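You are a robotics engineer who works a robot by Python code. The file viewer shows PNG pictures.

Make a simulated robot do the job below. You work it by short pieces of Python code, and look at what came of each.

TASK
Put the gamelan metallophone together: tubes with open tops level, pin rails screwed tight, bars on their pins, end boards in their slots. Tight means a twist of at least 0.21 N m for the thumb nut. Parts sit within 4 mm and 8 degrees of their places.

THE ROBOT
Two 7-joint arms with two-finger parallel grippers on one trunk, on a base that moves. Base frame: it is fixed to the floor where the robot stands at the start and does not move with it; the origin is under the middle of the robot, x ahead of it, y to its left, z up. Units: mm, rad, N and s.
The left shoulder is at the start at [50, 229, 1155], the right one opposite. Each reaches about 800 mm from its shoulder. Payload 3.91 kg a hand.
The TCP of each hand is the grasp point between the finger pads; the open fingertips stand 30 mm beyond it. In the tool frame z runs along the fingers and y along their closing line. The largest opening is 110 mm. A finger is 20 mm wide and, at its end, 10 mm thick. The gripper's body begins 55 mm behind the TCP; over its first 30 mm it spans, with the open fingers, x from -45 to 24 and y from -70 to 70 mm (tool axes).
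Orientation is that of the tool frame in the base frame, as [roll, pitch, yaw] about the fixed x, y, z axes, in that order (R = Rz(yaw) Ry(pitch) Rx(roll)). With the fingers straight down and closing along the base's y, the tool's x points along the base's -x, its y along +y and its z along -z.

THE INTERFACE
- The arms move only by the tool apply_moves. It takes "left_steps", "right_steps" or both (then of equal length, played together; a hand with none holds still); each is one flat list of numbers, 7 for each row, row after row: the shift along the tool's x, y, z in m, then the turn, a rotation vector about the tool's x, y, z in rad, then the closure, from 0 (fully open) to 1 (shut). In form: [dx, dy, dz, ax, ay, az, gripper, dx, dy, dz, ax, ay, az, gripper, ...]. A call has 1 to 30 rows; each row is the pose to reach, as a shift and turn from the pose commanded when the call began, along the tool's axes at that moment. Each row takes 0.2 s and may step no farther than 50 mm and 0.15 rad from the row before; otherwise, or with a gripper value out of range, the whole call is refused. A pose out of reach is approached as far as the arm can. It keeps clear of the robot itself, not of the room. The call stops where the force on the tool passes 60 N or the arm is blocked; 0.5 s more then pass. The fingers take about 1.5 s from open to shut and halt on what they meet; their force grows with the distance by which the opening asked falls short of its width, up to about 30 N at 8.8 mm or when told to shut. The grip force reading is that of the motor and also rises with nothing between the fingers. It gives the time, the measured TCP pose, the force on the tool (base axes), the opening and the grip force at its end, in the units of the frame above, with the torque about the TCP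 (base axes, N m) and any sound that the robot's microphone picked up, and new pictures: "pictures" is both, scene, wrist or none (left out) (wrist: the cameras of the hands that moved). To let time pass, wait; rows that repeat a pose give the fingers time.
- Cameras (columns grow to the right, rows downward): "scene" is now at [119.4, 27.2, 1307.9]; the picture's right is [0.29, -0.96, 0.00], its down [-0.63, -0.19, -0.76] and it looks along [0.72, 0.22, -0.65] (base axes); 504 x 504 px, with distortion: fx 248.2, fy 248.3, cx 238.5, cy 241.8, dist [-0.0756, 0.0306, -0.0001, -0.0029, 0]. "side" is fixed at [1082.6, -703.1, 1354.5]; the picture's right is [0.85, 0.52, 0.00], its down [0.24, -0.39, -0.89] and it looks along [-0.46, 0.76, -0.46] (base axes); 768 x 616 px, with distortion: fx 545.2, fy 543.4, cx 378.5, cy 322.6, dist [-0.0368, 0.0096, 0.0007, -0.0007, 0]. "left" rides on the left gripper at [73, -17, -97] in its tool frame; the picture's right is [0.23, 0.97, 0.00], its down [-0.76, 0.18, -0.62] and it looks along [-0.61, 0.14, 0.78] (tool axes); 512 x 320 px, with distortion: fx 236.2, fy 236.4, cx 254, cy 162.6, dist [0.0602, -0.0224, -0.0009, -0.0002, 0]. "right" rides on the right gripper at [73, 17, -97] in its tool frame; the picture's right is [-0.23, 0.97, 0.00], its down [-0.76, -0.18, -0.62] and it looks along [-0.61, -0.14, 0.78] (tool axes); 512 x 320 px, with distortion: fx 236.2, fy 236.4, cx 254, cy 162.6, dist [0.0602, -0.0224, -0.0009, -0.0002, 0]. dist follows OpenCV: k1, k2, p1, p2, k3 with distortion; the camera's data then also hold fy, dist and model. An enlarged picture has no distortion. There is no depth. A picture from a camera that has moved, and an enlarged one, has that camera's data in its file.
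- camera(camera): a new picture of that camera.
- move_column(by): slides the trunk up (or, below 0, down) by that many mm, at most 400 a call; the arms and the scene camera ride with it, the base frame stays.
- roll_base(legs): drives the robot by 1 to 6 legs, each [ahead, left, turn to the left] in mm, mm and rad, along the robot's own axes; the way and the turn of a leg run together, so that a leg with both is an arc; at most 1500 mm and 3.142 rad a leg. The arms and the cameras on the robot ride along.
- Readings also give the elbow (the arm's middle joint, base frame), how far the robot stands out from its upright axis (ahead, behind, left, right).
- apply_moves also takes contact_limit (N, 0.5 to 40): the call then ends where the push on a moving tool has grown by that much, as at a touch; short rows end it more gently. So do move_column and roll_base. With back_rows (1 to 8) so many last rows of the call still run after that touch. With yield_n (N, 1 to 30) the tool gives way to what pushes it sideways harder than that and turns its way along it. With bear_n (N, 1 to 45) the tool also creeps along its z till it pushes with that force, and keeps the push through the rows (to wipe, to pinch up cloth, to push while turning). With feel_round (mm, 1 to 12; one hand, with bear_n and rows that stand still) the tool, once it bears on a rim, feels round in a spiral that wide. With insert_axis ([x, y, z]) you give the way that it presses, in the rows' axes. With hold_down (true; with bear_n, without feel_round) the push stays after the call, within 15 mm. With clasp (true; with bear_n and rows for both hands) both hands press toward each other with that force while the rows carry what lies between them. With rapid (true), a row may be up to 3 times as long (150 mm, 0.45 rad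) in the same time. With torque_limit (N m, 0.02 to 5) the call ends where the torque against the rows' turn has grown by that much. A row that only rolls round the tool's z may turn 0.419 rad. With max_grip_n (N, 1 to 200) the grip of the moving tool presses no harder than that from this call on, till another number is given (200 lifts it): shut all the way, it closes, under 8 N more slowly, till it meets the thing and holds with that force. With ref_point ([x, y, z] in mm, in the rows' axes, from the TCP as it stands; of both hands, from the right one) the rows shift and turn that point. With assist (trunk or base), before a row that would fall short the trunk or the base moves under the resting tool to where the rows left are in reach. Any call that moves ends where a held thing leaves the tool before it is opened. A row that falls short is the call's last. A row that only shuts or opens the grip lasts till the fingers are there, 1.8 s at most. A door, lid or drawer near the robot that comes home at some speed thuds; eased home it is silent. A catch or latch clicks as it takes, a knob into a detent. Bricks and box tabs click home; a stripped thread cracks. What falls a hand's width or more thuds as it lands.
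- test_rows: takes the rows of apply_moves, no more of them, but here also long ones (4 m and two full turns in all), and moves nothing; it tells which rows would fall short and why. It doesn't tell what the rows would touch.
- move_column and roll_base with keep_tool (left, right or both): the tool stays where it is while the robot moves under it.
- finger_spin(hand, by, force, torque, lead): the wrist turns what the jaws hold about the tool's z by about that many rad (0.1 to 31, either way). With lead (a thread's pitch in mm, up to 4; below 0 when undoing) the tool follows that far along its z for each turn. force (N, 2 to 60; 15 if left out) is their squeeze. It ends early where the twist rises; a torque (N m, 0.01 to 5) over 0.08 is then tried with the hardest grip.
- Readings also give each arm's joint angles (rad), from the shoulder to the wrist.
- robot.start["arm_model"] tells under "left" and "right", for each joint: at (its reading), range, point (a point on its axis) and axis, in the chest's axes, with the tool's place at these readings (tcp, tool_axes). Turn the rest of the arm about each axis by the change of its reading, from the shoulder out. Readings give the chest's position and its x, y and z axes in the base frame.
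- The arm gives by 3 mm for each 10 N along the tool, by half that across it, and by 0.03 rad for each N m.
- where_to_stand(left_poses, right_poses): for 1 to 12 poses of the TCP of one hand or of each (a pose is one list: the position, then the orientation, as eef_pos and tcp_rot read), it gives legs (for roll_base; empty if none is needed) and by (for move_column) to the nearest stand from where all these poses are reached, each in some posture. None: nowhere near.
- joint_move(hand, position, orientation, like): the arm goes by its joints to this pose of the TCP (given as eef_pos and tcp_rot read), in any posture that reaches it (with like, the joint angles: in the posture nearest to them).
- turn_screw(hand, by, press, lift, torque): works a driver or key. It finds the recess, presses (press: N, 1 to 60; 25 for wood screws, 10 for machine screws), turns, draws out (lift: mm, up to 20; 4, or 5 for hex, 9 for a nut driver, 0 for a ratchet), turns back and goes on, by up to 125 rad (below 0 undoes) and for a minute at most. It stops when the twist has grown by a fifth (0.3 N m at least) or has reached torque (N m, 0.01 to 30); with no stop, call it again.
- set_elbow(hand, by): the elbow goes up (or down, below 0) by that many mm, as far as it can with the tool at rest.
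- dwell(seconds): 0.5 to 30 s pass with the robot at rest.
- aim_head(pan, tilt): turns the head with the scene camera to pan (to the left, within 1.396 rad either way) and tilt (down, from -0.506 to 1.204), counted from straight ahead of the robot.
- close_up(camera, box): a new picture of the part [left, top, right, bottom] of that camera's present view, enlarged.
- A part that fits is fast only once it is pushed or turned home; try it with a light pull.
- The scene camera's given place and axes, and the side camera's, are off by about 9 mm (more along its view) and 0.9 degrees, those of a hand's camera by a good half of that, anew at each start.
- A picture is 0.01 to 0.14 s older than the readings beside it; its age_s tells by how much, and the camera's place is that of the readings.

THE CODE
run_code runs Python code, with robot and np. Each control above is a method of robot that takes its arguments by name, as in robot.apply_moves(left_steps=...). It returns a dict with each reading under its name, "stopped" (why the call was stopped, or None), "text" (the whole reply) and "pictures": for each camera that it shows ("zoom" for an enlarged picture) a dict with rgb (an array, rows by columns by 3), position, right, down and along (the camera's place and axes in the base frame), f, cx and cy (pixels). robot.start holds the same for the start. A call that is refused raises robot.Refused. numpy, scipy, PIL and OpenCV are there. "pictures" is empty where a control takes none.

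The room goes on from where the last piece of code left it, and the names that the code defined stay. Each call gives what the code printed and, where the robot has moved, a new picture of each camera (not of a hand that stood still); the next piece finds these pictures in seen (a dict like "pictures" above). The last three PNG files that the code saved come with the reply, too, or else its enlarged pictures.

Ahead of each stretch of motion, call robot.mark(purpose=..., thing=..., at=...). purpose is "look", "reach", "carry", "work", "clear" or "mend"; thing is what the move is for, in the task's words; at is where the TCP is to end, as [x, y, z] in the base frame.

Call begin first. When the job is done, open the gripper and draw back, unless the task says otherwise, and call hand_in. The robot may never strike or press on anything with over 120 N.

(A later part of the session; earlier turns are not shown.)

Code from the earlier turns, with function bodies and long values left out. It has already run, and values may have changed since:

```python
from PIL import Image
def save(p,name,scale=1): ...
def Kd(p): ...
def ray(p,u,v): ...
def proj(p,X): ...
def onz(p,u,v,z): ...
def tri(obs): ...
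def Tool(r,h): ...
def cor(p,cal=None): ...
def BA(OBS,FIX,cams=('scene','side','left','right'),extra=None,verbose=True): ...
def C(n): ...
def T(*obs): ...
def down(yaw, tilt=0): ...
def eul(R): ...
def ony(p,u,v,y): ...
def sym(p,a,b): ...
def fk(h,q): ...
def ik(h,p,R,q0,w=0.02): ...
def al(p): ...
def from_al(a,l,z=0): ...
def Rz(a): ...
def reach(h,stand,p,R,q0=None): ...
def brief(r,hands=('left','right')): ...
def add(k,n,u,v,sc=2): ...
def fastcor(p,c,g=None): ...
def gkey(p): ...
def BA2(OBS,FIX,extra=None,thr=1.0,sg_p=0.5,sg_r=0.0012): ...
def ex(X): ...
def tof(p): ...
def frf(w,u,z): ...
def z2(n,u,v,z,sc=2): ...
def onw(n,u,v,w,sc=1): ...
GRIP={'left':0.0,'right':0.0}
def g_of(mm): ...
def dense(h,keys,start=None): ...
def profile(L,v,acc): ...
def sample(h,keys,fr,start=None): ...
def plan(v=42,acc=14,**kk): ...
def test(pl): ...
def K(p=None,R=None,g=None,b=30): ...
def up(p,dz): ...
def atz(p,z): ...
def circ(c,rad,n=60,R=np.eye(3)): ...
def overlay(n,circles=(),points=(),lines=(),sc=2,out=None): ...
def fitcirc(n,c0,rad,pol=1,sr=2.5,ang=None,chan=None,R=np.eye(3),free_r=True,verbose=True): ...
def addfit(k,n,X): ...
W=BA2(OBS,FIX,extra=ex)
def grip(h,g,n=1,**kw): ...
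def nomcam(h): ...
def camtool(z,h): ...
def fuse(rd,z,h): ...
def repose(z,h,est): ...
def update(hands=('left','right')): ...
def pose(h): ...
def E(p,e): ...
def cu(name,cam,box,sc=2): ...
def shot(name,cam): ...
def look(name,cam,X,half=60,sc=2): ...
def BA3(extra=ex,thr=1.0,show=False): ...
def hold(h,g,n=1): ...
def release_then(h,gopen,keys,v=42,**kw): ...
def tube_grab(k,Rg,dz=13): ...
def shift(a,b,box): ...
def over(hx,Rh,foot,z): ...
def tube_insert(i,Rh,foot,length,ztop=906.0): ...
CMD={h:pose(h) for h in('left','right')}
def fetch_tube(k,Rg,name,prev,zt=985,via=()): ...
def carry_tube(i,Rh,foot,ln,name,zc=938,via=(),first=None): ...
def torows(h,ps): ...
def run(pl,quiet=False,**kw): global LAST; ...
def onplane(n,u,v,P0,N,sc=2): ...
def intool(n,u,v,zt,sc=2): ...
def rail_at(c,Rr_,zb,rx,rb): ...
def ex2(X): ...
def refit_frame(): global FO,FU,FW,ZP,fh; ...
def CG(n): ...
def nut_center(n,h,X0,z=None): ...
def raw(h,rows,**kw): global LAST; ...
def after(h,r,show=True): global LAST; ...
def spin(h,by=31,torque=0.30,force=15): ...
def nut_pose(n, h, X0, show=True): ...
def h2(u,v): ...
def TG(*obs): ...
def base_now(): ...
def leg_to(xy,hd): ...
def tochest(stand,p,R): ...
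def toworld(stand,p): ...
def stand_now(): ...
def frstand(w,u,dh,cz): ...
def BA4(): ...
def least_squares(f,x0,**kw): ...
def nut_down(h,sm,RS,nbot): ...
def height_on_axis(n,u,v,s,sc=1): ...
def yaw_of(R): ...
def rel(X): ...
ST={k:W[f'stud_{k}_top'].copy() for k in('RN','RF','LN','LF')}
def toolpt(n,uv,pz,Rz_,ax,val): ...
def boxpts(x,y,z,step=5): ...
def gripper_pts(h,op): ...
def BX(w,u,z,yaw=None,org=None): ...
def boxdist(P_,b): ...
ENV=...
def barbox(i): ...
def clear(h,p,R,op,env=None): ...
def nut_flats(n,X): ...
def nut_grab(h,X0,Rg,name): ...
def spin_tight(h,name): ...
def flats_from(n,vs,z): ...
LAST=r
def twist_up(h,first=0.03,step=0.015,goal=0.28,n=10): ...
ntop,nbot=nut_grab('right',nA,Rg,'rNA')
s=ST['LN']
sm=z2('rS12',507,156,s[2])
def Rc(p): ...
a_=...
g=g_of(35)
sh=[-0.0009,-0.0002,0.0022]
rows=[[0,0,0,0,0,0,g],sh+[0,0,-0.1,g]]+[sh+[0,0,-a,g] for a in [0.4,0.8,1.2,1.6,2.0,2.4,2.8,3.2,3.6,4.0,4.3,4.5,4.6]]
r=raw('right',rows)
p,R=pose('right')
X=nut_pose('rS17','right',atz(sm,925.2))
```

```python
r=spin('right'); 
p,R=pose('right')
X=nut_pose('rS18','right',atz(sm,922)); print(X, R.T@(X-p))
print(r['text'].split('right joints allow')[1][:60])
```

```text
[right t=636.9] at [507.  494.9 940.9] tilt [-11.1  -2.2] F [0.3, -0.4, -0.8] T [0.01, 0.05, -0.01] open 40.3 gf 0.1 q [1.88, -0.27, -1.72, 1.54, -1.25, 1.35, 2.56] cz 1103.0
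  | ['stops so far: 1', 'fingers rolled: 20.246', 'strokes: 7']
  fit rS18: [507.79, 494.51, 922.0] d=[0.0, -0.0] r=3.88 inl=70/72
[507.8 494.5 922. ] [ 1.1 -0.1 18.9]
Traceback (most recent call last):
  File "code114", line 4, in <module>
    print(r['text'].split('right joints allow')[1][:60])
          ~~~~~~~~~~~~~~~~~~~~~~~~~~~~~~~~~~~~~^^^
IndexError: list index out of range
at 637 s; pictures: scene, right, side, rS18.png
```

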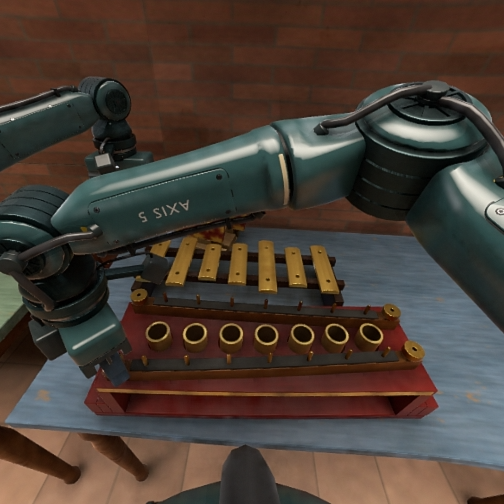

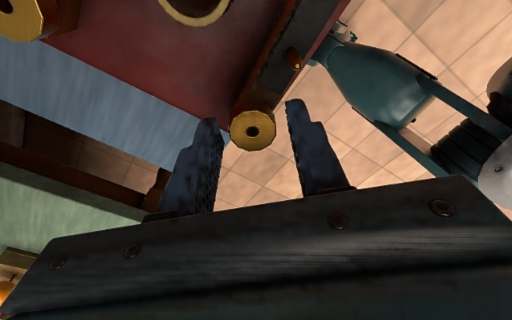

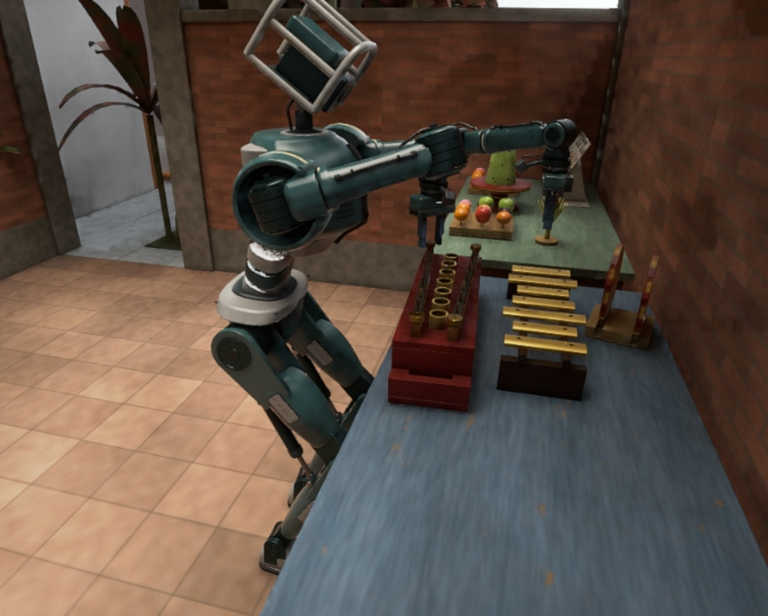

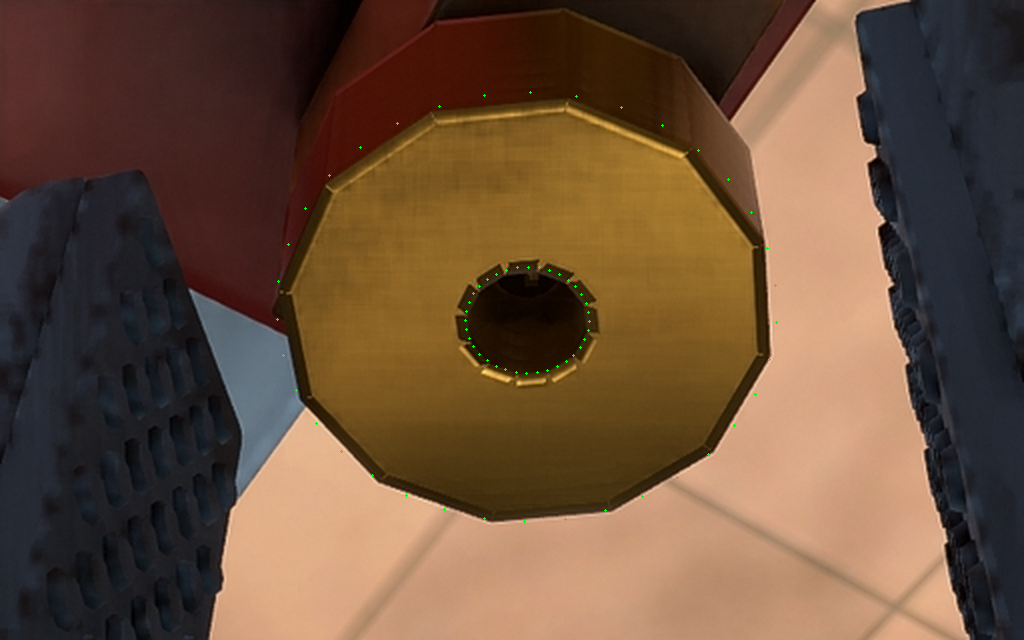

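```python
p,R=pose('right')
Vs=[(437,115),(568,102),(690,151),(762,246),(768,354),(710,452),(608,510),(487,520),(380,477),(304,396),(283,293),(327,187)]
Pv=np.array([R.T@(z2('rS18',u,v,921.6)-p) for u,v in Vs]); c=Pv.mean(0); print(c, np.linalg.norm((Pv-c)[:,:2],axis=1).round(2))
an=np.arctan2(Pv[:,1]-c[1],Pv[:,0]-c[0]); print((np.degrees(an)%30).round(1))
look('sLN','side',atz(sm,920),half=16,sc=2);
```

```text
[ 0.6 -0.2 19.3] [13.7 13.7 13.8 13.8 13.8 13.8 13.8 13.8 13.6 13.6 13.7 13.8]
[23.1 22.4 22.4 22.4 21.9 22.8 23.  23.3 22.9 22.8 21.9 22.1]
at 637 s; pictures: sLN.png
```

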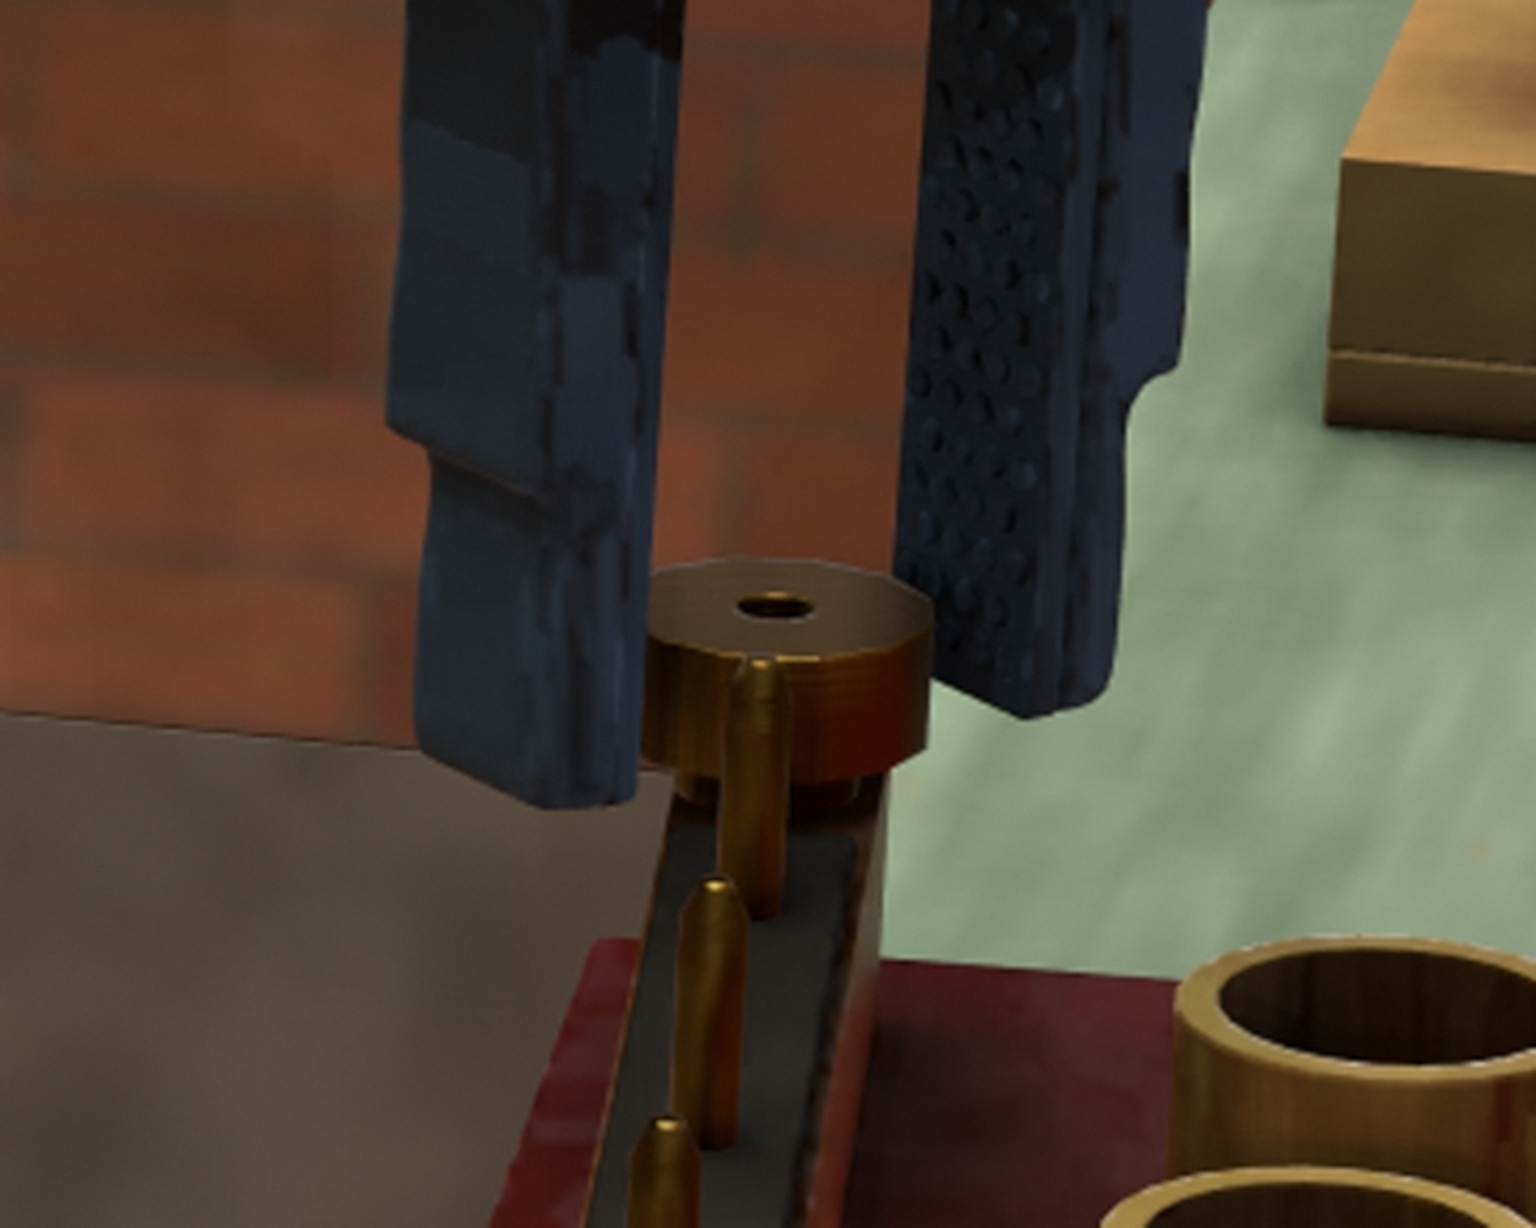

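```python
print(height_on_axis('sLN',776,605,ST['LN'],2))
g=g_of(36); sh=[0.0005,-0.0002,0.0]
robot.mark(purpose='work',thing='thumb nut',at=list(map(float,atz(sm,941))))
rows=[sh+[0,0,-0.1,g]]+[sh+[0,0,-a,g] for a in [0.4,0.8,1.2,1.6,2.0,2.4,2.75,2.95,3.009]]
r=raw('right',rows)
p,R=pose('right')
X=nut_pose('rS19','right',atz(sm,921.7)); print(X, R.T@(X-p))
```

```text
(np.float64(921.8550456685444), np.float64(0.01936614380205261))
[right t=639.2] at [507.9 495.  940.7] tilt [-3.5 -1.4] F [-1.7, 0.3, -0.1] T [-0.02, 0.02, 0.0] open 35.6 gf 0.0 q [1.7, -0.26, -1.59, 1.54, -1.44, 1.52, -0.4] cz 1103.0
  | ['stops so far: 1']
  fit rS19: [507.69, 494.88, 921.7] d=[0.01, 0.02] r=3.82 inl=65/72
[507.7 494.9 921.7] [ 0.1 -0.1 19. ]
at 639 s; pictures: scene, right, side, rS19.png
```

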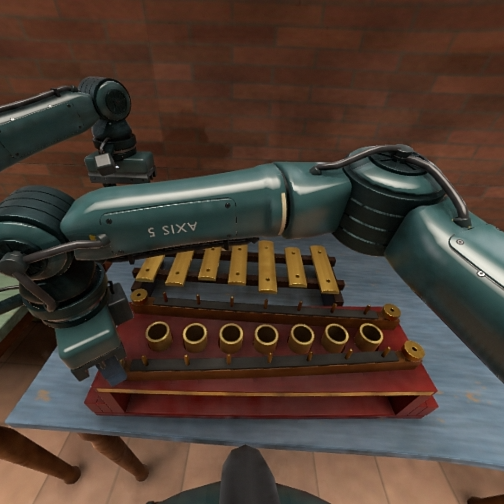

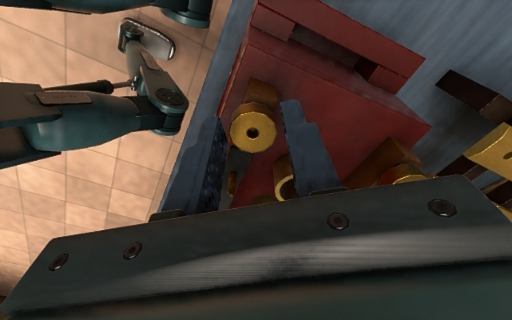

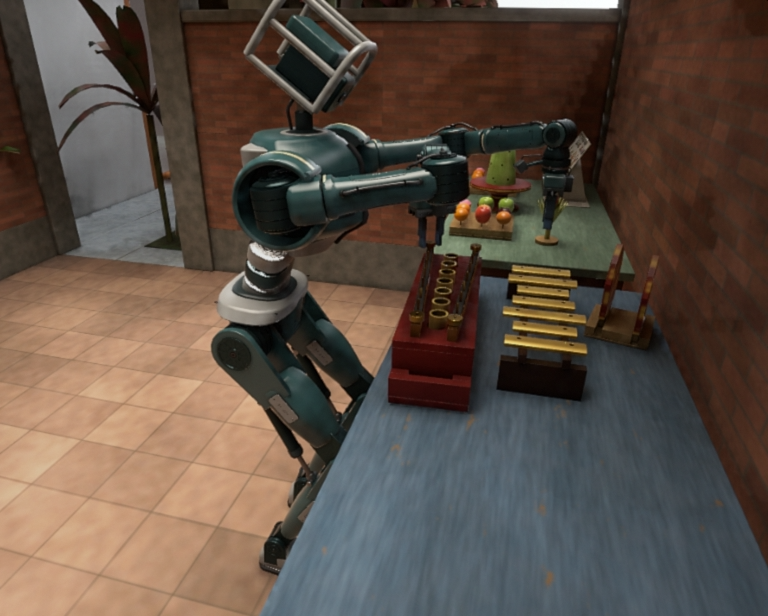

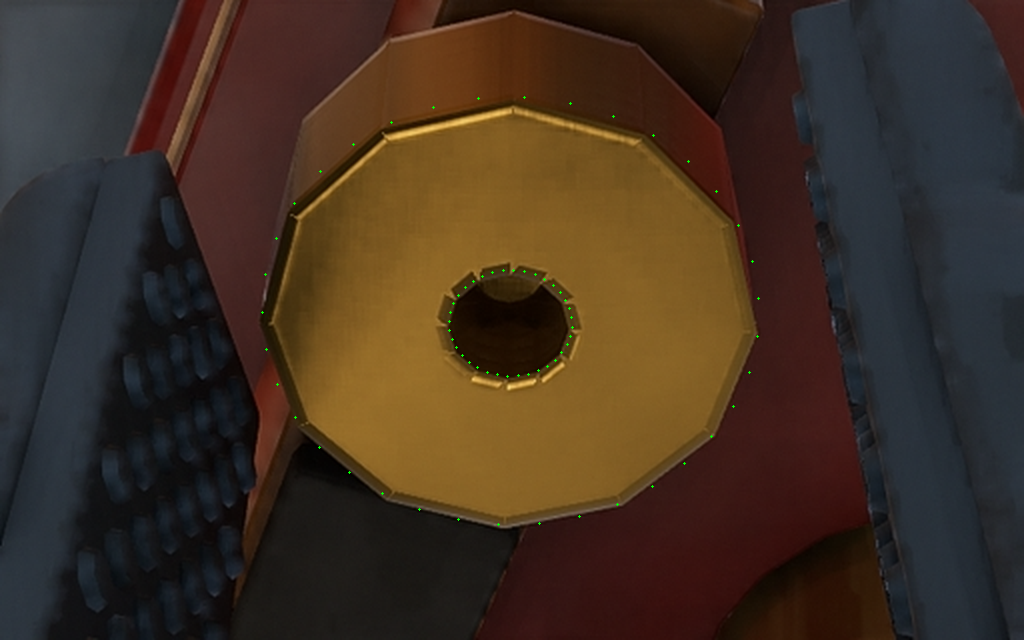

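```python
r=raw('right',[[0,0,0,0,0,0,1.0]])
r=raw('right',[[0,0,0.00016*a,0,0,a,1.0] for a in np.arange(1,31)*0.055],torque_limit=0.15)
print(r['text'].split('\n')[-1])
```

```text
[right t=639.7] at [507.9 494.9 940.7] tilt [-2.8 -2.7] F [0.7, -0.8, -0.4] T [-0.01, -0.01, 0.01] open 26.2 gf 30.4 q [1.7, -0.26, -1.59, 1.54, -1.44, 1.52, -0.41] cz 1103.0
  | ['stops so far: 1']
[right t=644.4] at [507.7 495.3 940. ] tilt [-5.6  1.1] F [0.2, 0.9, 0.0] T [-0.03, -0.05, -0.15] open 25.3 gf 30.3 q [1.75, -0.26, -1.62, 1.54, -1.4, 1.48, 0.54] cz 1103.0
  | ['stops so far: 1', 'stopped in row 18 (right hand): the torque grew by the amount asked; the commanded pose is now the measured one']
stopped in row 18 (right hand): the torque grew by the amount asked; the commanded pose is now the measured one
at 644 s; pictures: scene, right, side
```

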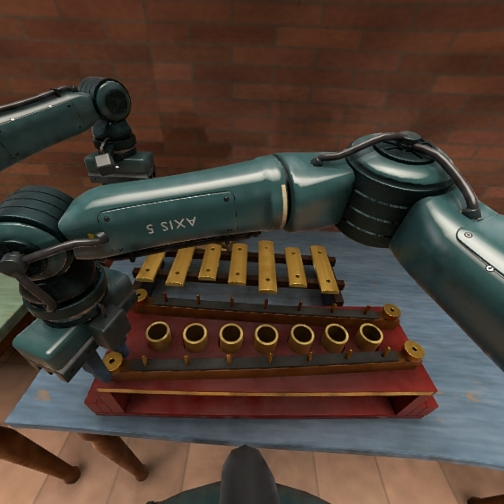

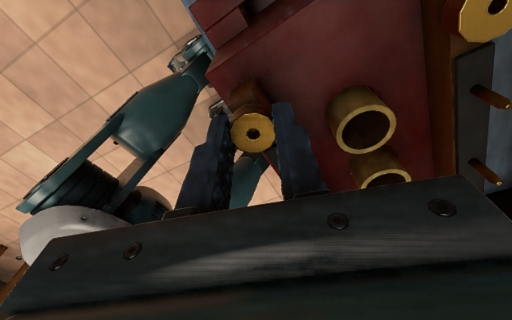

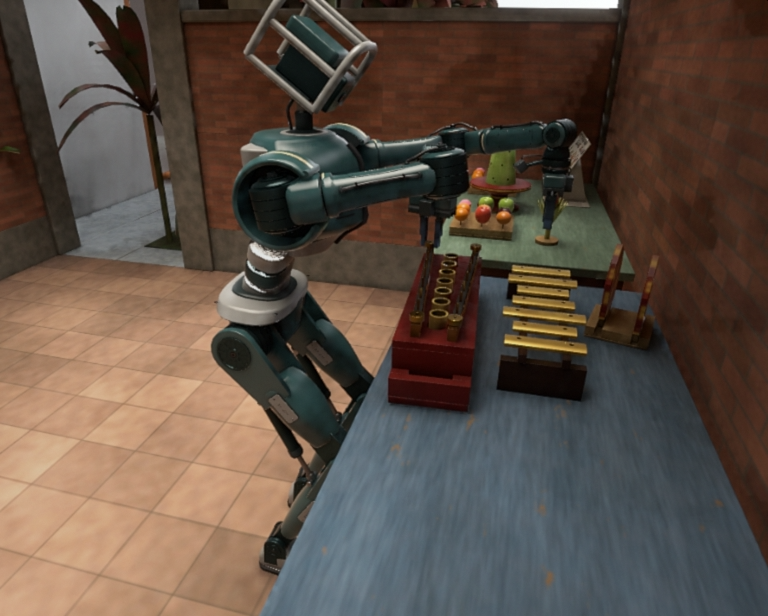

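```python
o=twist_up('right',first=0.04,step=0.02,goal=0.29,n=8)
```

```text
645.1 [0.06, 0.0, 0.21] 25.3 0.56 None []
645.8 [-0.14, -0.23, 0.22] 25.3 0.585 None []
646.4 [-0.13, -0.24, 0.19] 25.3 0.604 None []
647.0 [-0.08, -0.26, 0.25] 25.3 0.623 None []
647.5 [0.11, 0.22, 0.28] 25.3 0.644 None []
648.2 [0.08, 0.03, 0.26] 25.3 0.667 None []
648.9 [0.07, 0.17, 0.27] 25.3 0.682 None []
649.4 [-0.06, -0.09, 0.33] 25.3 0.698 None []
[right t=649.4] at [507.7 494.9 940.4] tilt [-0.3  2.9] F [0.4, 1.3, 0.4] T [-0.06, -0.09, 0.33] open 25.3 gf 30.4 q [1.76, -0.26, -1.63, 1.54, -1.39, 1.47, 0.7] cz 1103.0
  | ['stops so far: 1']
at 649 s; pictures: scene, right, side
```

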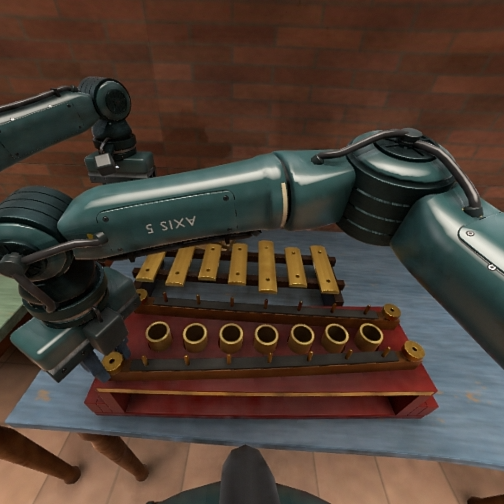

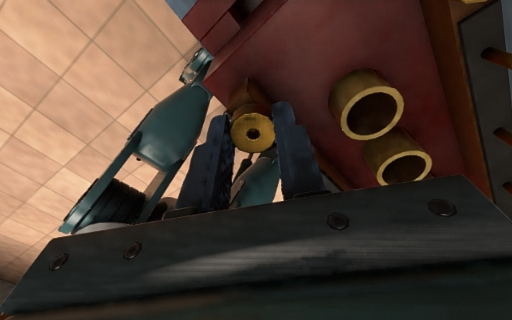

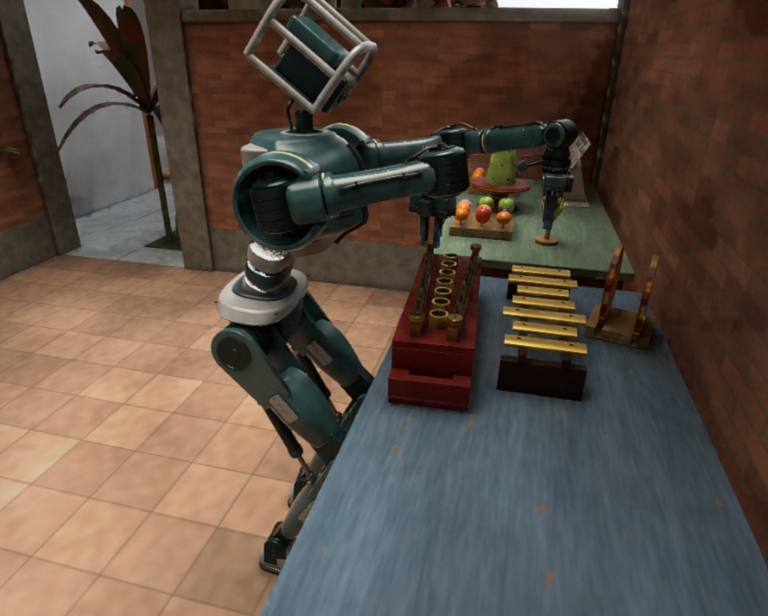

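```python
print({k:v for k,v in W.items() if k.startswith('k') or k.startswith('p')})
look('lb1','left',np.array([W['k1n'],W['k1f'],W['k2n'],W['k2f']]),half=60,sc=2);
look('sb1','side',np.array([W['k7n'],W['k7f'],W['k6n'],W['k6f']]),half=40,sc=2);
```

```text
{'k1n': array([719.4, 607.8, 860.7]), 'k1f': array([807.6, 635. , 860.6]), 'k2n': array([736.3, 541.9, 860.7]), 'k2f': array([835.8, 572.5, 860.6]), 'k3n': array([770.2, 483.1, 860.6]), 'k3f': array([840.8, 504.8, 860.6]), 'k4n': array([783.5, 418.6, 860.5]), 'k4f': array([865.9, 443.6, 860.5]), 'k5n': array([791.4, 351.8, 860.5]), 'k5f': array([896.7, 384. , 860.6]), 'k6n': array([825. , 293. , 860.6]), 'k6f': array([901.7, 316.5, 860.6]), 'k7n': array([835.6, 226.6, 860.6]), 'k7f': array([929.2, 255.4, 860.6])}
at 649 s; pictures: lb1.png, sb1.png
```

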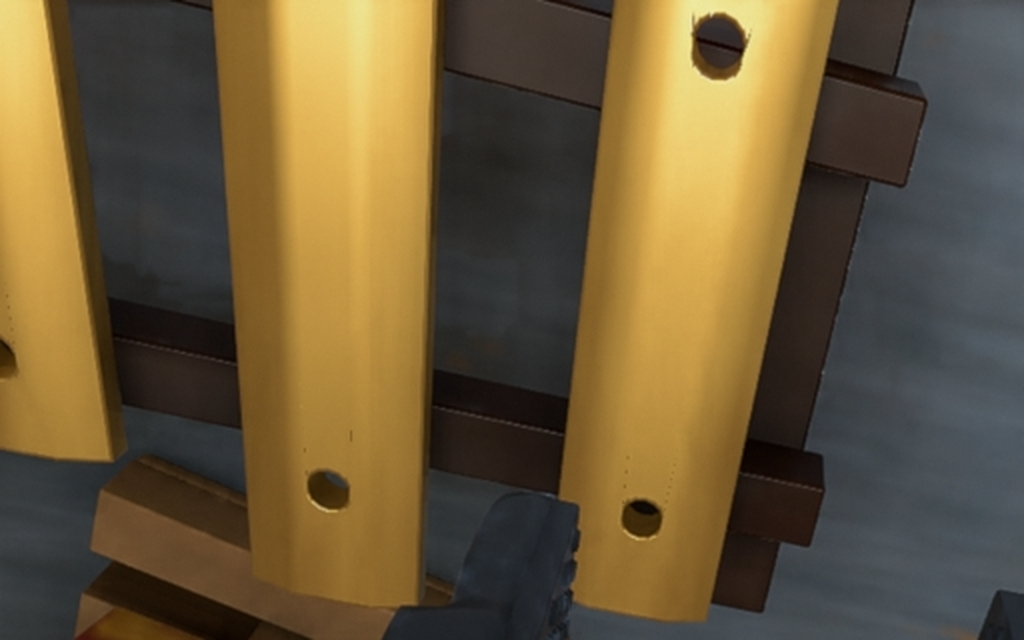

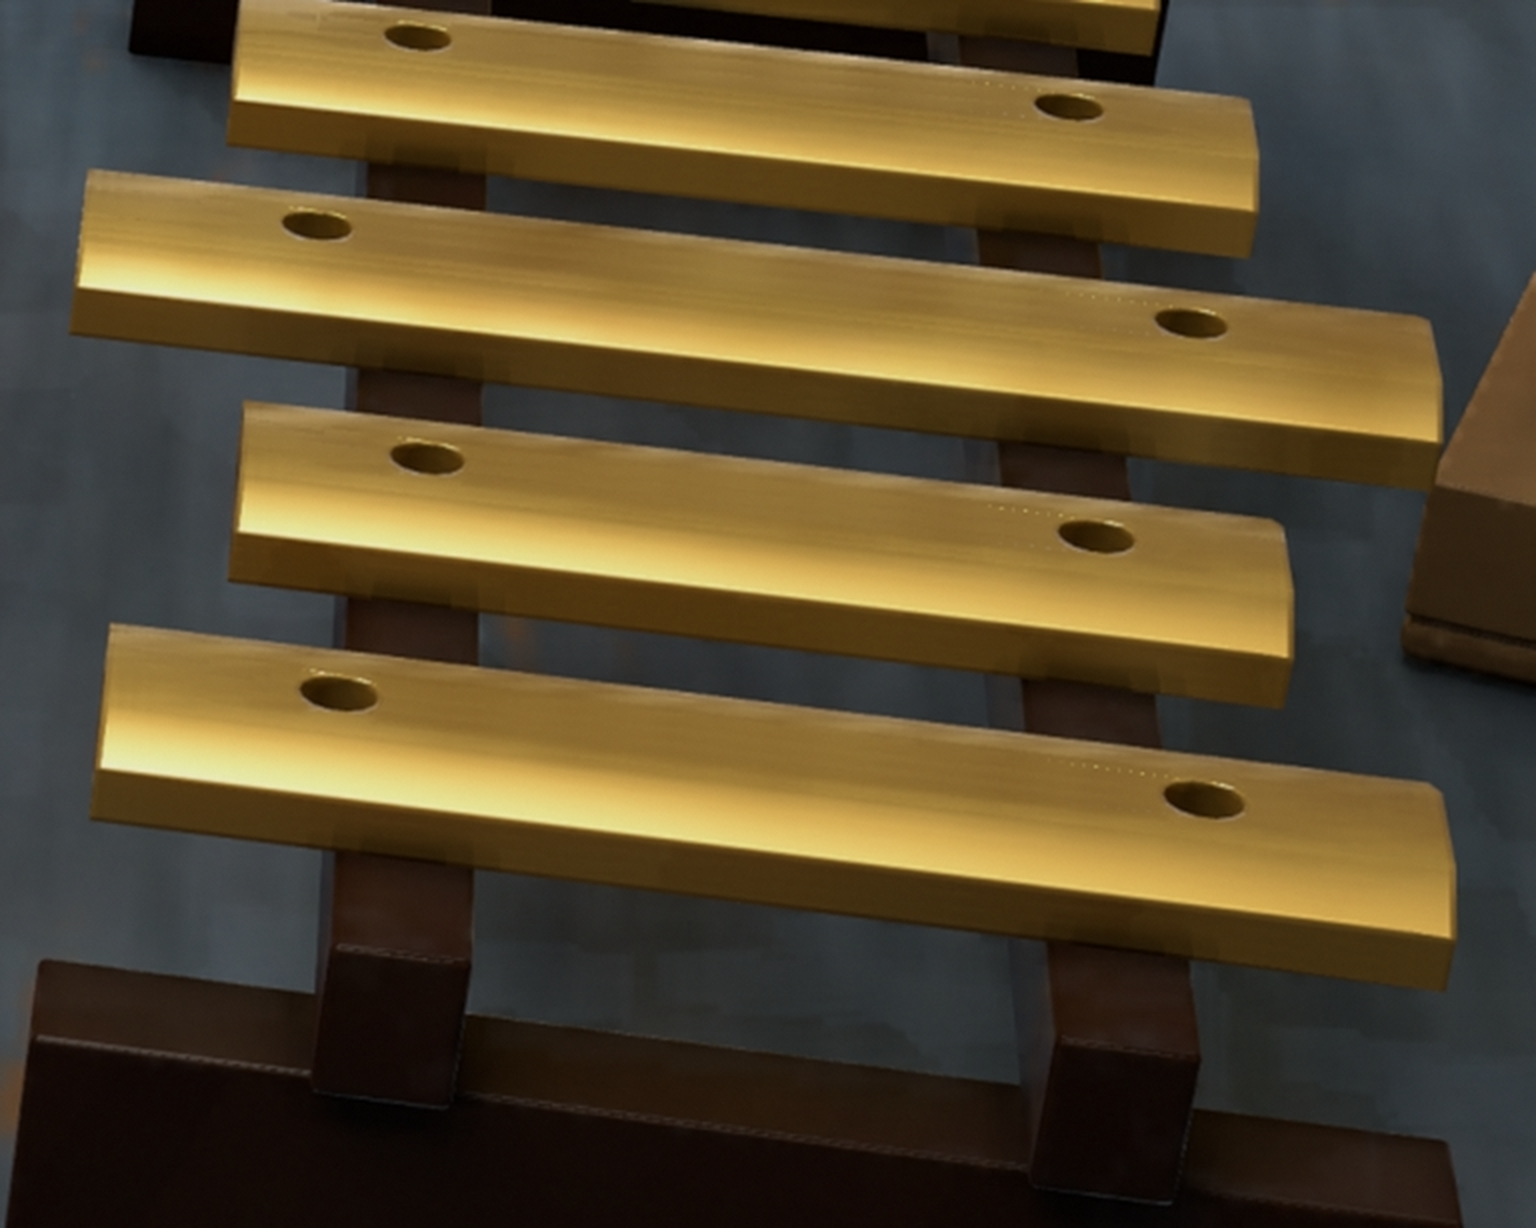

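```python
for k in['k1n','k1f','k2f']: X=fitcirc('lb1',W[k],4.4,pol=1,sr=2.0)
SP=[110.2,104.2,98.2,92.2,86.1,80.1,74.1]
def pinpos(i,side,z=930.0):
    u=168-56*(i-1); t=(u+212)/424
    if side=='n': return frf(-SP[i-1]/2+(-1.3)*(1-t)+OFFN[0]*t,u+OFFN[1],z)
    return frf(SP[i-1]/2+(-1.3)*(1-t)+0.9*t,u-1,z)
print(tof(z2('rS12',520,110,904.4)))
OFFN=[0,1.0]
for i in range(1,8):
    n_,f_=W[f'k{i}n'],W[f'k{i}f']; d=f_-n_; print(i,np.linalg.norm(d).round(1),np.arctan2(d[1],d[0]).round(4),(n_+f_)/2)
print(ENV.keys() if isinstance(ENV,dict) else len(ENV))
```

```text
fit lb1: [719.26, 607.18, 860.66] d=[-0.12, -0.63] r=4.97 inl=66/72
  fit lb1: [807.18, 634.14, 860.57] d=[-0.39, -0.84] r=4.52 inl=72/72
  fit lb1: [835.25, 571.85, 860.61] d=[-0.58, -0.62] r=4.64 inl=72/72
[-56.5 212.9 904.4]
1 92.3 0.2989 [763.5 621.4 860.6]
2 104.2 0.2981 [786.  557.2 860.6]
3 73.8 0.2985 [805.5 494.  860.6]
4 86.1 0.2945 [824.7 431.1 860.5]
5 110.2 0.2967 [844.1 367.9 860.6]
6 80.2 0.297 [863.4 304.8 860.6]
7 97.9 0.2984 [882.4 241.  860.6]
dict_keys(['frame', 'slots', 'railF', 'nutRF', 'runN', 'runF', 'rackR', 'k7', 'nutRN'])
at 649 s; pictures: none, as the robot has not moved
```

```python
W['k1n']=np.array([719.3,607.4,860.6]); W['k1f']=np.array([807.4,634.4,860.6])
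ZG=877.0
def bar_grasp(i,tilt=0.0):
    n_,f_=W[f'k{i}n'],W[f'k{i}f']; d=f_-n_; R=down(np.arctan2(d[1],d[0]),tilt); c=atz((n_+f_)/2,852.0)
    return c-R[:,2]*25.0,R
def plan2(v=42,acc=14,delay={},**kk):
    out={}
    for h,k in kk.items():
        L=dense(h,k)[0][-1]; ps=sample(h,k,profile(L,v,acc)); p,R=pose(h)
        out[h]=[(p,R,GRIP[h])]*delay.get(h,0)+ps
    N=max(len(x) for x in out.values())
    return {h:x+[x[-1]]*(N-len(x)) for h,x in out.items()}
from scipy.spatial import cKDTree
def gap2(pl):
    out=[]
    N=len(next(iter(pl.values())))
    for j in range(N):
        cl={}
        for h in('left','right'):
            p,R=(pl[h][j][:2] if h in pl else pose(h)); P_=np.vstack(list(gripper_pts(h,55).values()))
            an=np.linspace(0,2*np.pi,16,endpoint=False)
            P_=np.vstack([P_]+[np.c_[58*np.cos(an),58*np.sin(an),np.full(16,z)] for z in(-110,-150,-190,-230)]+[[[x,y,25] for x in np.linspace(-88,88,9) for y in(-19,19)]])
            cl[h]=p+P_@R.T
        out.append(int(cKDTree(cl['left']).query(cl['right'])[0].min()))
    return out
pL,RL=bar_grasp(1); pR,RR7=bar_grasp(7); print(pL,pR)
p,R=pose('right')
GRIP['right']=g_of(36)
pl=plan2(left=[K(pL+[0,0,55],RL,g_of(52)),K(pL,RL)],right=[K(p+[0,0,65],R,g_of(44),b=35),K(pR+[0,0,125],RR7,g_of(52),b=70),K(pR,RR7)],delay={'left':12})
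GRIP['right']=1.0
print(len(pl['right']),gap2(pl)); test(pl)
for x in pl['right']: print(tof(x[0]),round(yaw_of(x[1]),2))
```

```text
[763.3 620.9 877. ] [882.4 241.  877. ]
23 [111, 110, 104, 99, 92, 87, 86, 90, 99, 113, 131, 152, 172, 191, 202, 223, 242, 258, 273, 282, 282, 282, 282]
every row is in reach
[-57.7 212.  953.9] -1.7
[-57.3 211.6 980.8] -1.7
[ -47.2  197.6 1002.6] -1.63
[ -32.7  177.5 1005.1] -1.51
[ -16.5  155.  1004.9] -1.39
[  -0.2  132.5 1004.7] -1.26
[  16.   109.9 1004.5] -1.14
[  32.3   87.4 1004.3] -1.02
[  48.5   64.9 1004. ] -0.9
[  64.8   42.4 1003.8] -0.77
[  81.    19.9 1003.6] -0.65
[  97.3   -2.6 1003.4] -0.53
[ 113.5  -25.1 1003.2] -0.41
[ 129.8  -47.6 1003. ] -0.29
[ 146.   -70.1 1002.8] -0.16
[ 162.3  -92.6 1002.6] -0.04
[ 177.6 -113.9 1001. ] 0.08
[ 189.8 -130.8  994.7] 0.2
[ 200.7 -145.8  979.7] 0.3
[ 207.3 -155.   941.6] 0.3
[ 207.3 -155.   909.3] 0.3
[ 207.3 -155.   887.8] 0.3
[ 207.3 -155.   877. ] 0.3
at 649 s; pictures: scene, side
```

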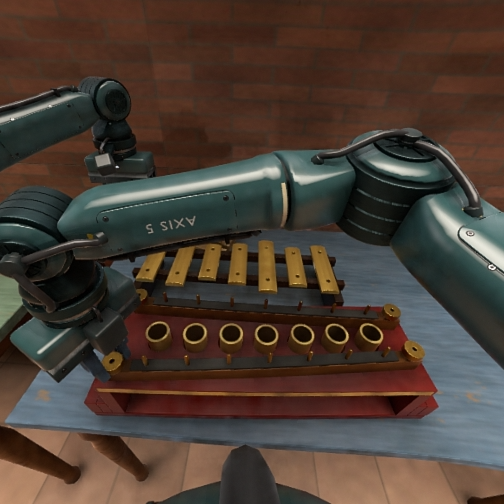

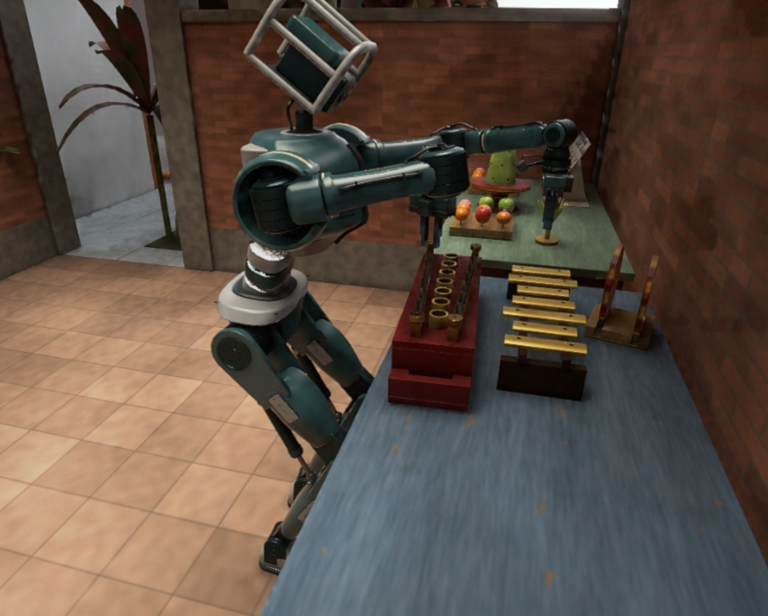

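```python
p,R=pose('right')
robot.mark(purpose='clear',thing='thumb nut',at=list(map(float,p+[0,0,65])))
r=raw('right',[[0,0,0,0,0,0,g_of(36)]])
p,R=pose('right')
robot.mark(purpose='reach',thing='bars',at=list(map(float,pL)))
pl=plan2(left=[K(pL+[0,0,55],RL,g_of(52)),K(pL,RL)],right=[K(p+[0,0,65],R,g_of(44),b=35),K(pR+[0,0,125],RR7,g_of(52),b=70),K(pR,RR7)],delay={'left':12})
r=run(pl)
def bar_holes(h,i,tag,zt=None,show=True,c0=None):
    # both holes of bar i as the hand camera sees them, in tool axes
    p,R=pose(h); out=[]
    for j,e in enumerate('nf'):
        X0=W[f'k{i}{e}'] if c0 is None else p+R@c0[j]
        nm=f'{tag}{e}'; look(nm,h,X0,half=45,sc=0)
        X=fitcirc(nm,X0,4.5,pol=1,sr=2.8,verbose=False); X=fitcirc(nm,X,4.5,pol=1,sr=1.2)
        out.append(R.T@(X-p)); overlay(nm,circles=[(X,4.5)],sc=1,out='_t%d.jpg'%j)
    if show: Image.fromarray(np.hstack([np.array(Image.open('_t%d.jpg'%j)) for j in range(2)])).save(tag+'.png')
    print(tag,out,'spacing',np.linalg.norm(out[0]-out[1]).round(2)); return out
hl=bar_holes('left',1,'gl1'); hr=bar_holes('right',7,'gr7')
```

```text
[right t=650.0] at [507.9 495.5 940.3] tilt [0.2 2.7] F [-0.8, 0.2, 0.4] T [-0.01, 0.01, 0.0] open 36.4 gf 0.0 q [1.76, -0.26, -1.63, 1.54, -1.39, 1.47, 0.71] cz 1103.0
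  | ['stops so far: 1']
[left 23 rows t=655.1] at [762.6 620.7 876.5] err [-0.7 -0.2 -0.5] rot err [-0.2 -1.9  5.1] meas-cmd [-0.8  0.6 -1.3 -0.5 -4.   7.5] F [-0.2, 0.3, -0.4] T [0.0, 0.01, -0.04] open 51.5 gf 0.0 q [1.45, 0.52, -1.49, 1.19, 1.47, -1.55, 0.61] cz 1105.7
[right 23 rows t=655.1] at [879.2 239.7 873.8] err [-3.2 -1.3 -3.2] rot err [ 3.5  3.9 -9.2] meas-cmd [-3.2 -1.3 -3.2  3.5  3.9 -9.2] F [-0.5, -0.1, -0.3] T [0.0, 0.0, 0.01] open 52.4 gf 0.0 q [1.47, 0.6, -1.54, 1.32, -1.64, 1.53, -2.35] cz 1105.7
  | ['stops so far: 1']
  fit gl1n: [718.66, 607.74, 860.6] d=[0.01, -0.03] r=5.05 inl=57/72
  fit gl1f: [806.7, 634.9, 860.6] d=[0.0, 0.01] r=4.62 inl=60/72
gl1 [array([45.9,  0.7, 15.8]), array([-46.3,   0.4,  16. ])] spacing 92.14
  fit gr7n: [835.12, 226.71, 860.58] d=[-0.0, -0.0] r=5.04 inl=62/72
  fit gr7f: [928.18, 254.99, 860.56] d=[-0.03, -0.01] r=4.50 inl=45/72
gr7 [array([46. ,  0.1, 13.4]), array([-51.3,   0.6,  13.1])] spacing 97.26
at 655 s; pictures: scene, right, left, side, gl1.png, gr7.png
```

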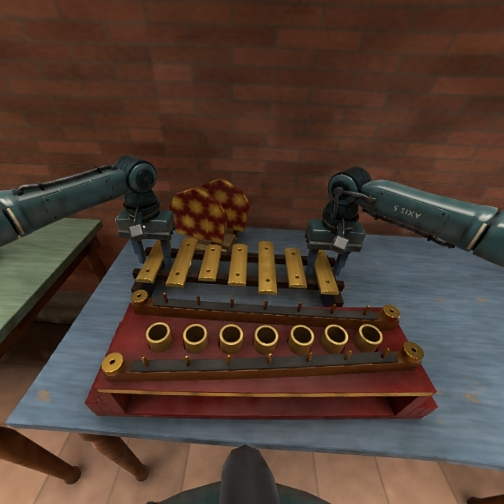

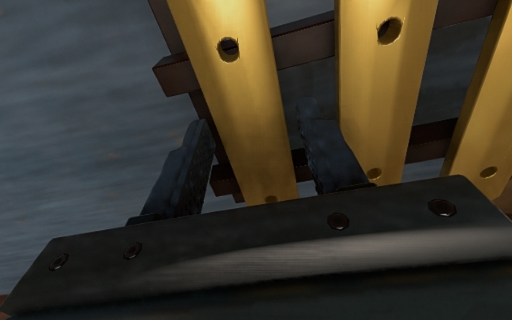

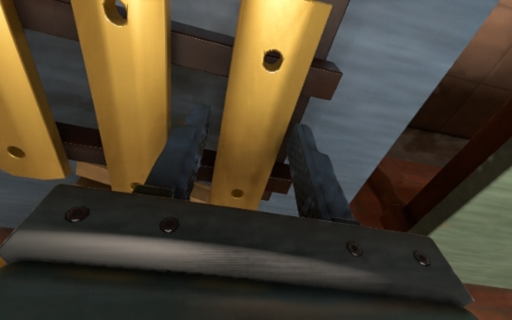

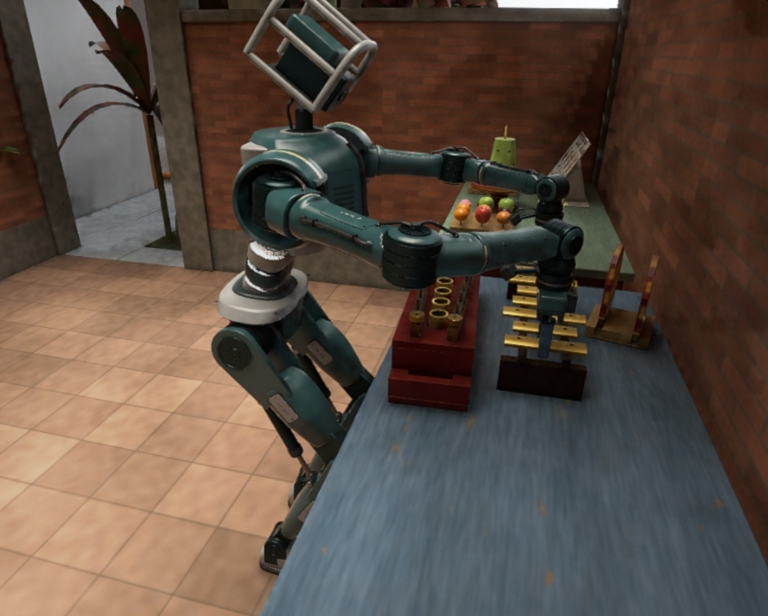

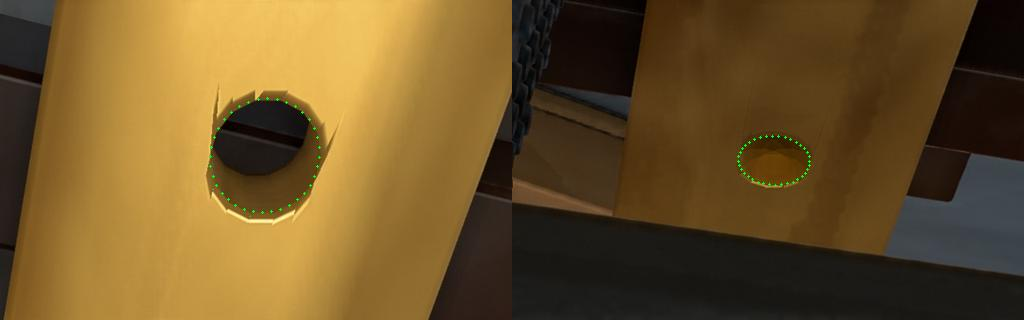

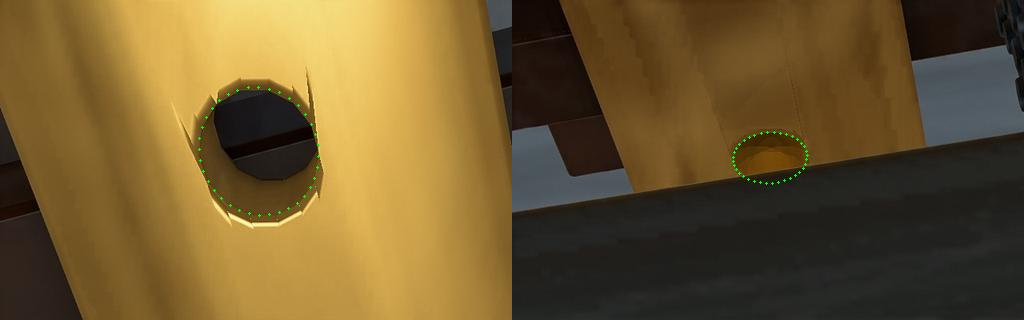

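```python
CMD['right']=pose('right')
pl_,Rl_=pose('left')
robot.mark(purpose='reach',thing='bars',at=list(map(float,pR)))
r=run({'right':[(pR+[-0.4,0,0],RR7,g_of(50)),(pR+[-0.4,0,0],RR7,g_of(46))]+[(pR+[-0.4,0,0],RR7,1.0)]*4,'left':[(pl_,RL,g_of(48)),(pl_,RL,g_of(44))]+[(pl_,RL,1.0)]*4})
hl=bar_holes('left',1,'gl1'); hr=bar_holes('right',7,'gr7')
```

```text
[right 6 rows t=656.7] at [882.9 241.9 878.3] err [0.9 0.9 1.3] rot err [-4.8 -0.1  1.1] meas-cmd [ 0.9  0.9  1.3 -4.8 -0.1  1.1] F [0.2, -0.7, 0.2] T [-0.01, 0.18, -0.02] open 37.8 gf 30.2 q [1.48, 0.58, -1.54, 1.3, -1.64, 1.54, -2.37] cz 1105.7
[left 6 rows t=656.7] at [762.8 620.9 876.3] err [ 0.2  0.2 -0.2] rot err [-0.8 -2.8 -8. ] meas-cmd [-0.5  0.6 -1.2 -1.2 -5.8 -2.4] F [-1.1, -0.3, -0.7] T [0.02, -0.11, 0.01] open 37.9 gf 30.1 q [1.45, 0.52, -1.49, 1.19, 1.47, -1.55, 0.6] cz 1105.7
  | ['stops so far: 1']
  fit gl1n: [718.91, 607.44, 860.6] d=[0.05, -0.03] r=5.02 inl=55/72
  fit gl1f: [806.79, 634.39, 860.6] d=[0.01, -0.01] r=4.62 inl=65/72
gl1 [array([45.9, -0.3, 15.6]), array([-46. ,   0.4,  15.8])] spacing 91.91
  fit gr7n: [835.15, 227.08, 860.58] d=[-0.01, -0.0] r=5.06 inl=63/72
  fit gr7f: [928.47, 255.6, 860.56] d=[-0.0, 0.0] r=4.59 inl=69/72
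gr7 [array([50. ,  0. , 17.8]), array([-47.6,  -0.3,  17.6])] spacing 97.58
at 657 s; pictures: scene, right, left, side, gl1.png, gr7.png
```

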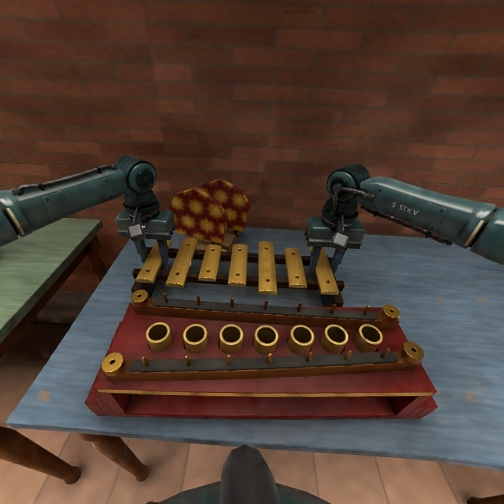

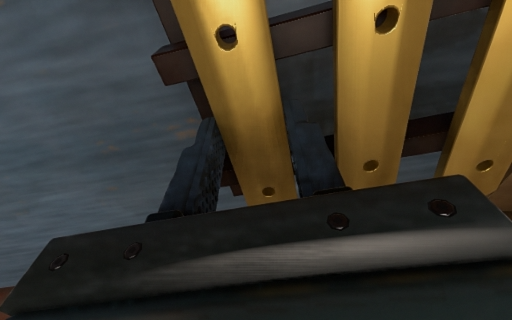

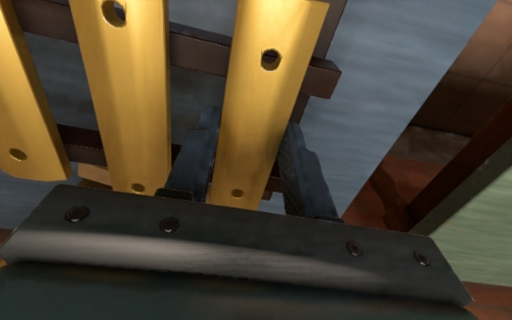

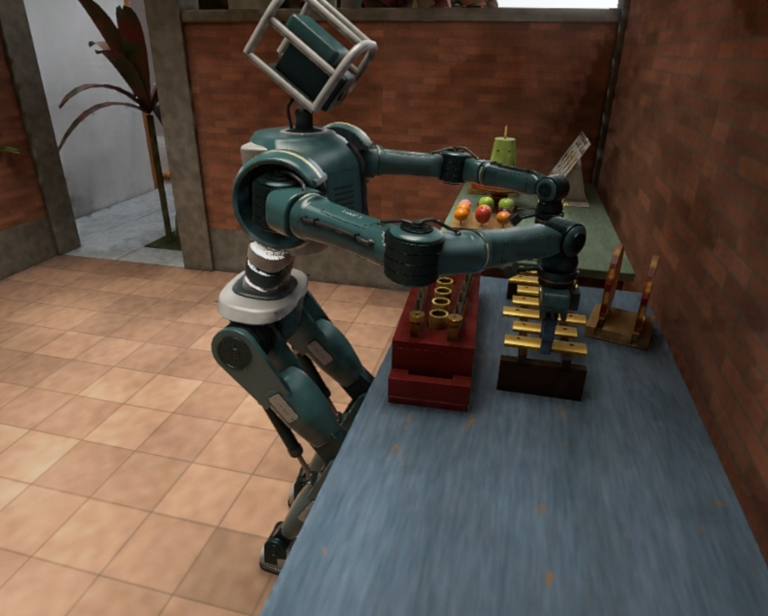

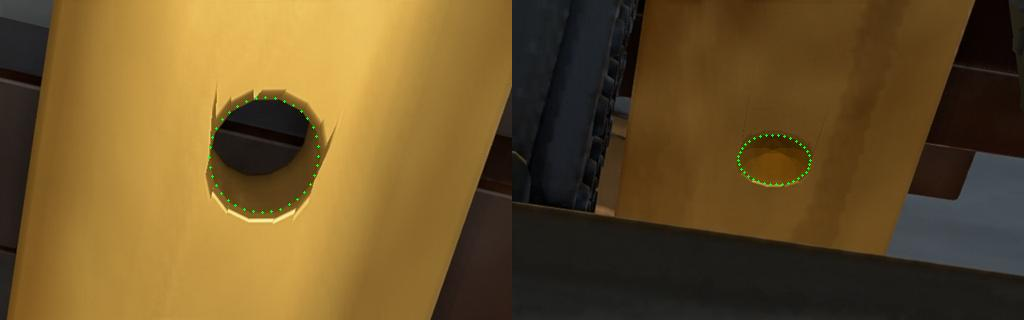

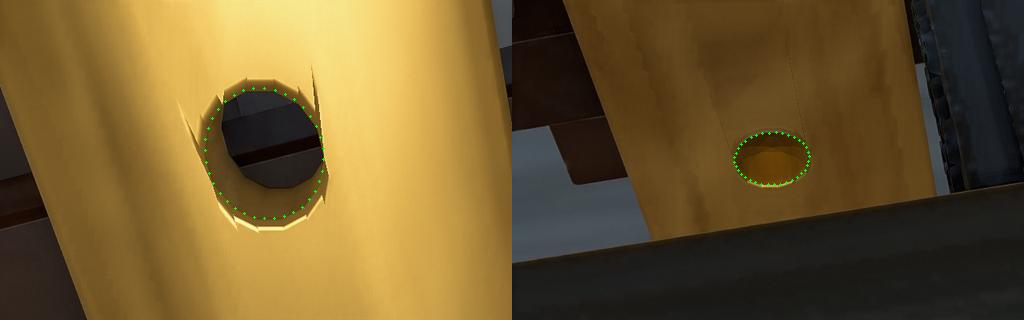

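```python
OFFN=[0.9,0.7]
allp=[pinpos(i,e) for i in range(1,8) for e in 'nf']
look('pL','scene',np.array([pinpos(i,e) for i in(1,2,3,4) for e in 'nf']),half=30,sc=0); overlay('pL',points=allp,sc=3)
look('pR','scene',np.array([pinpos(i,e) for i in(4,5,6,7) for e in 'nf']),half=30,sc=0); overlay('pR',points=allp,sc=3)
look('pS','side',np.array(allp),half=30,sc=0); overlay('pS',points=allp,sc=2)
```

```text
at 657 s; pictures: pL.png, pR.png, pS.png
```

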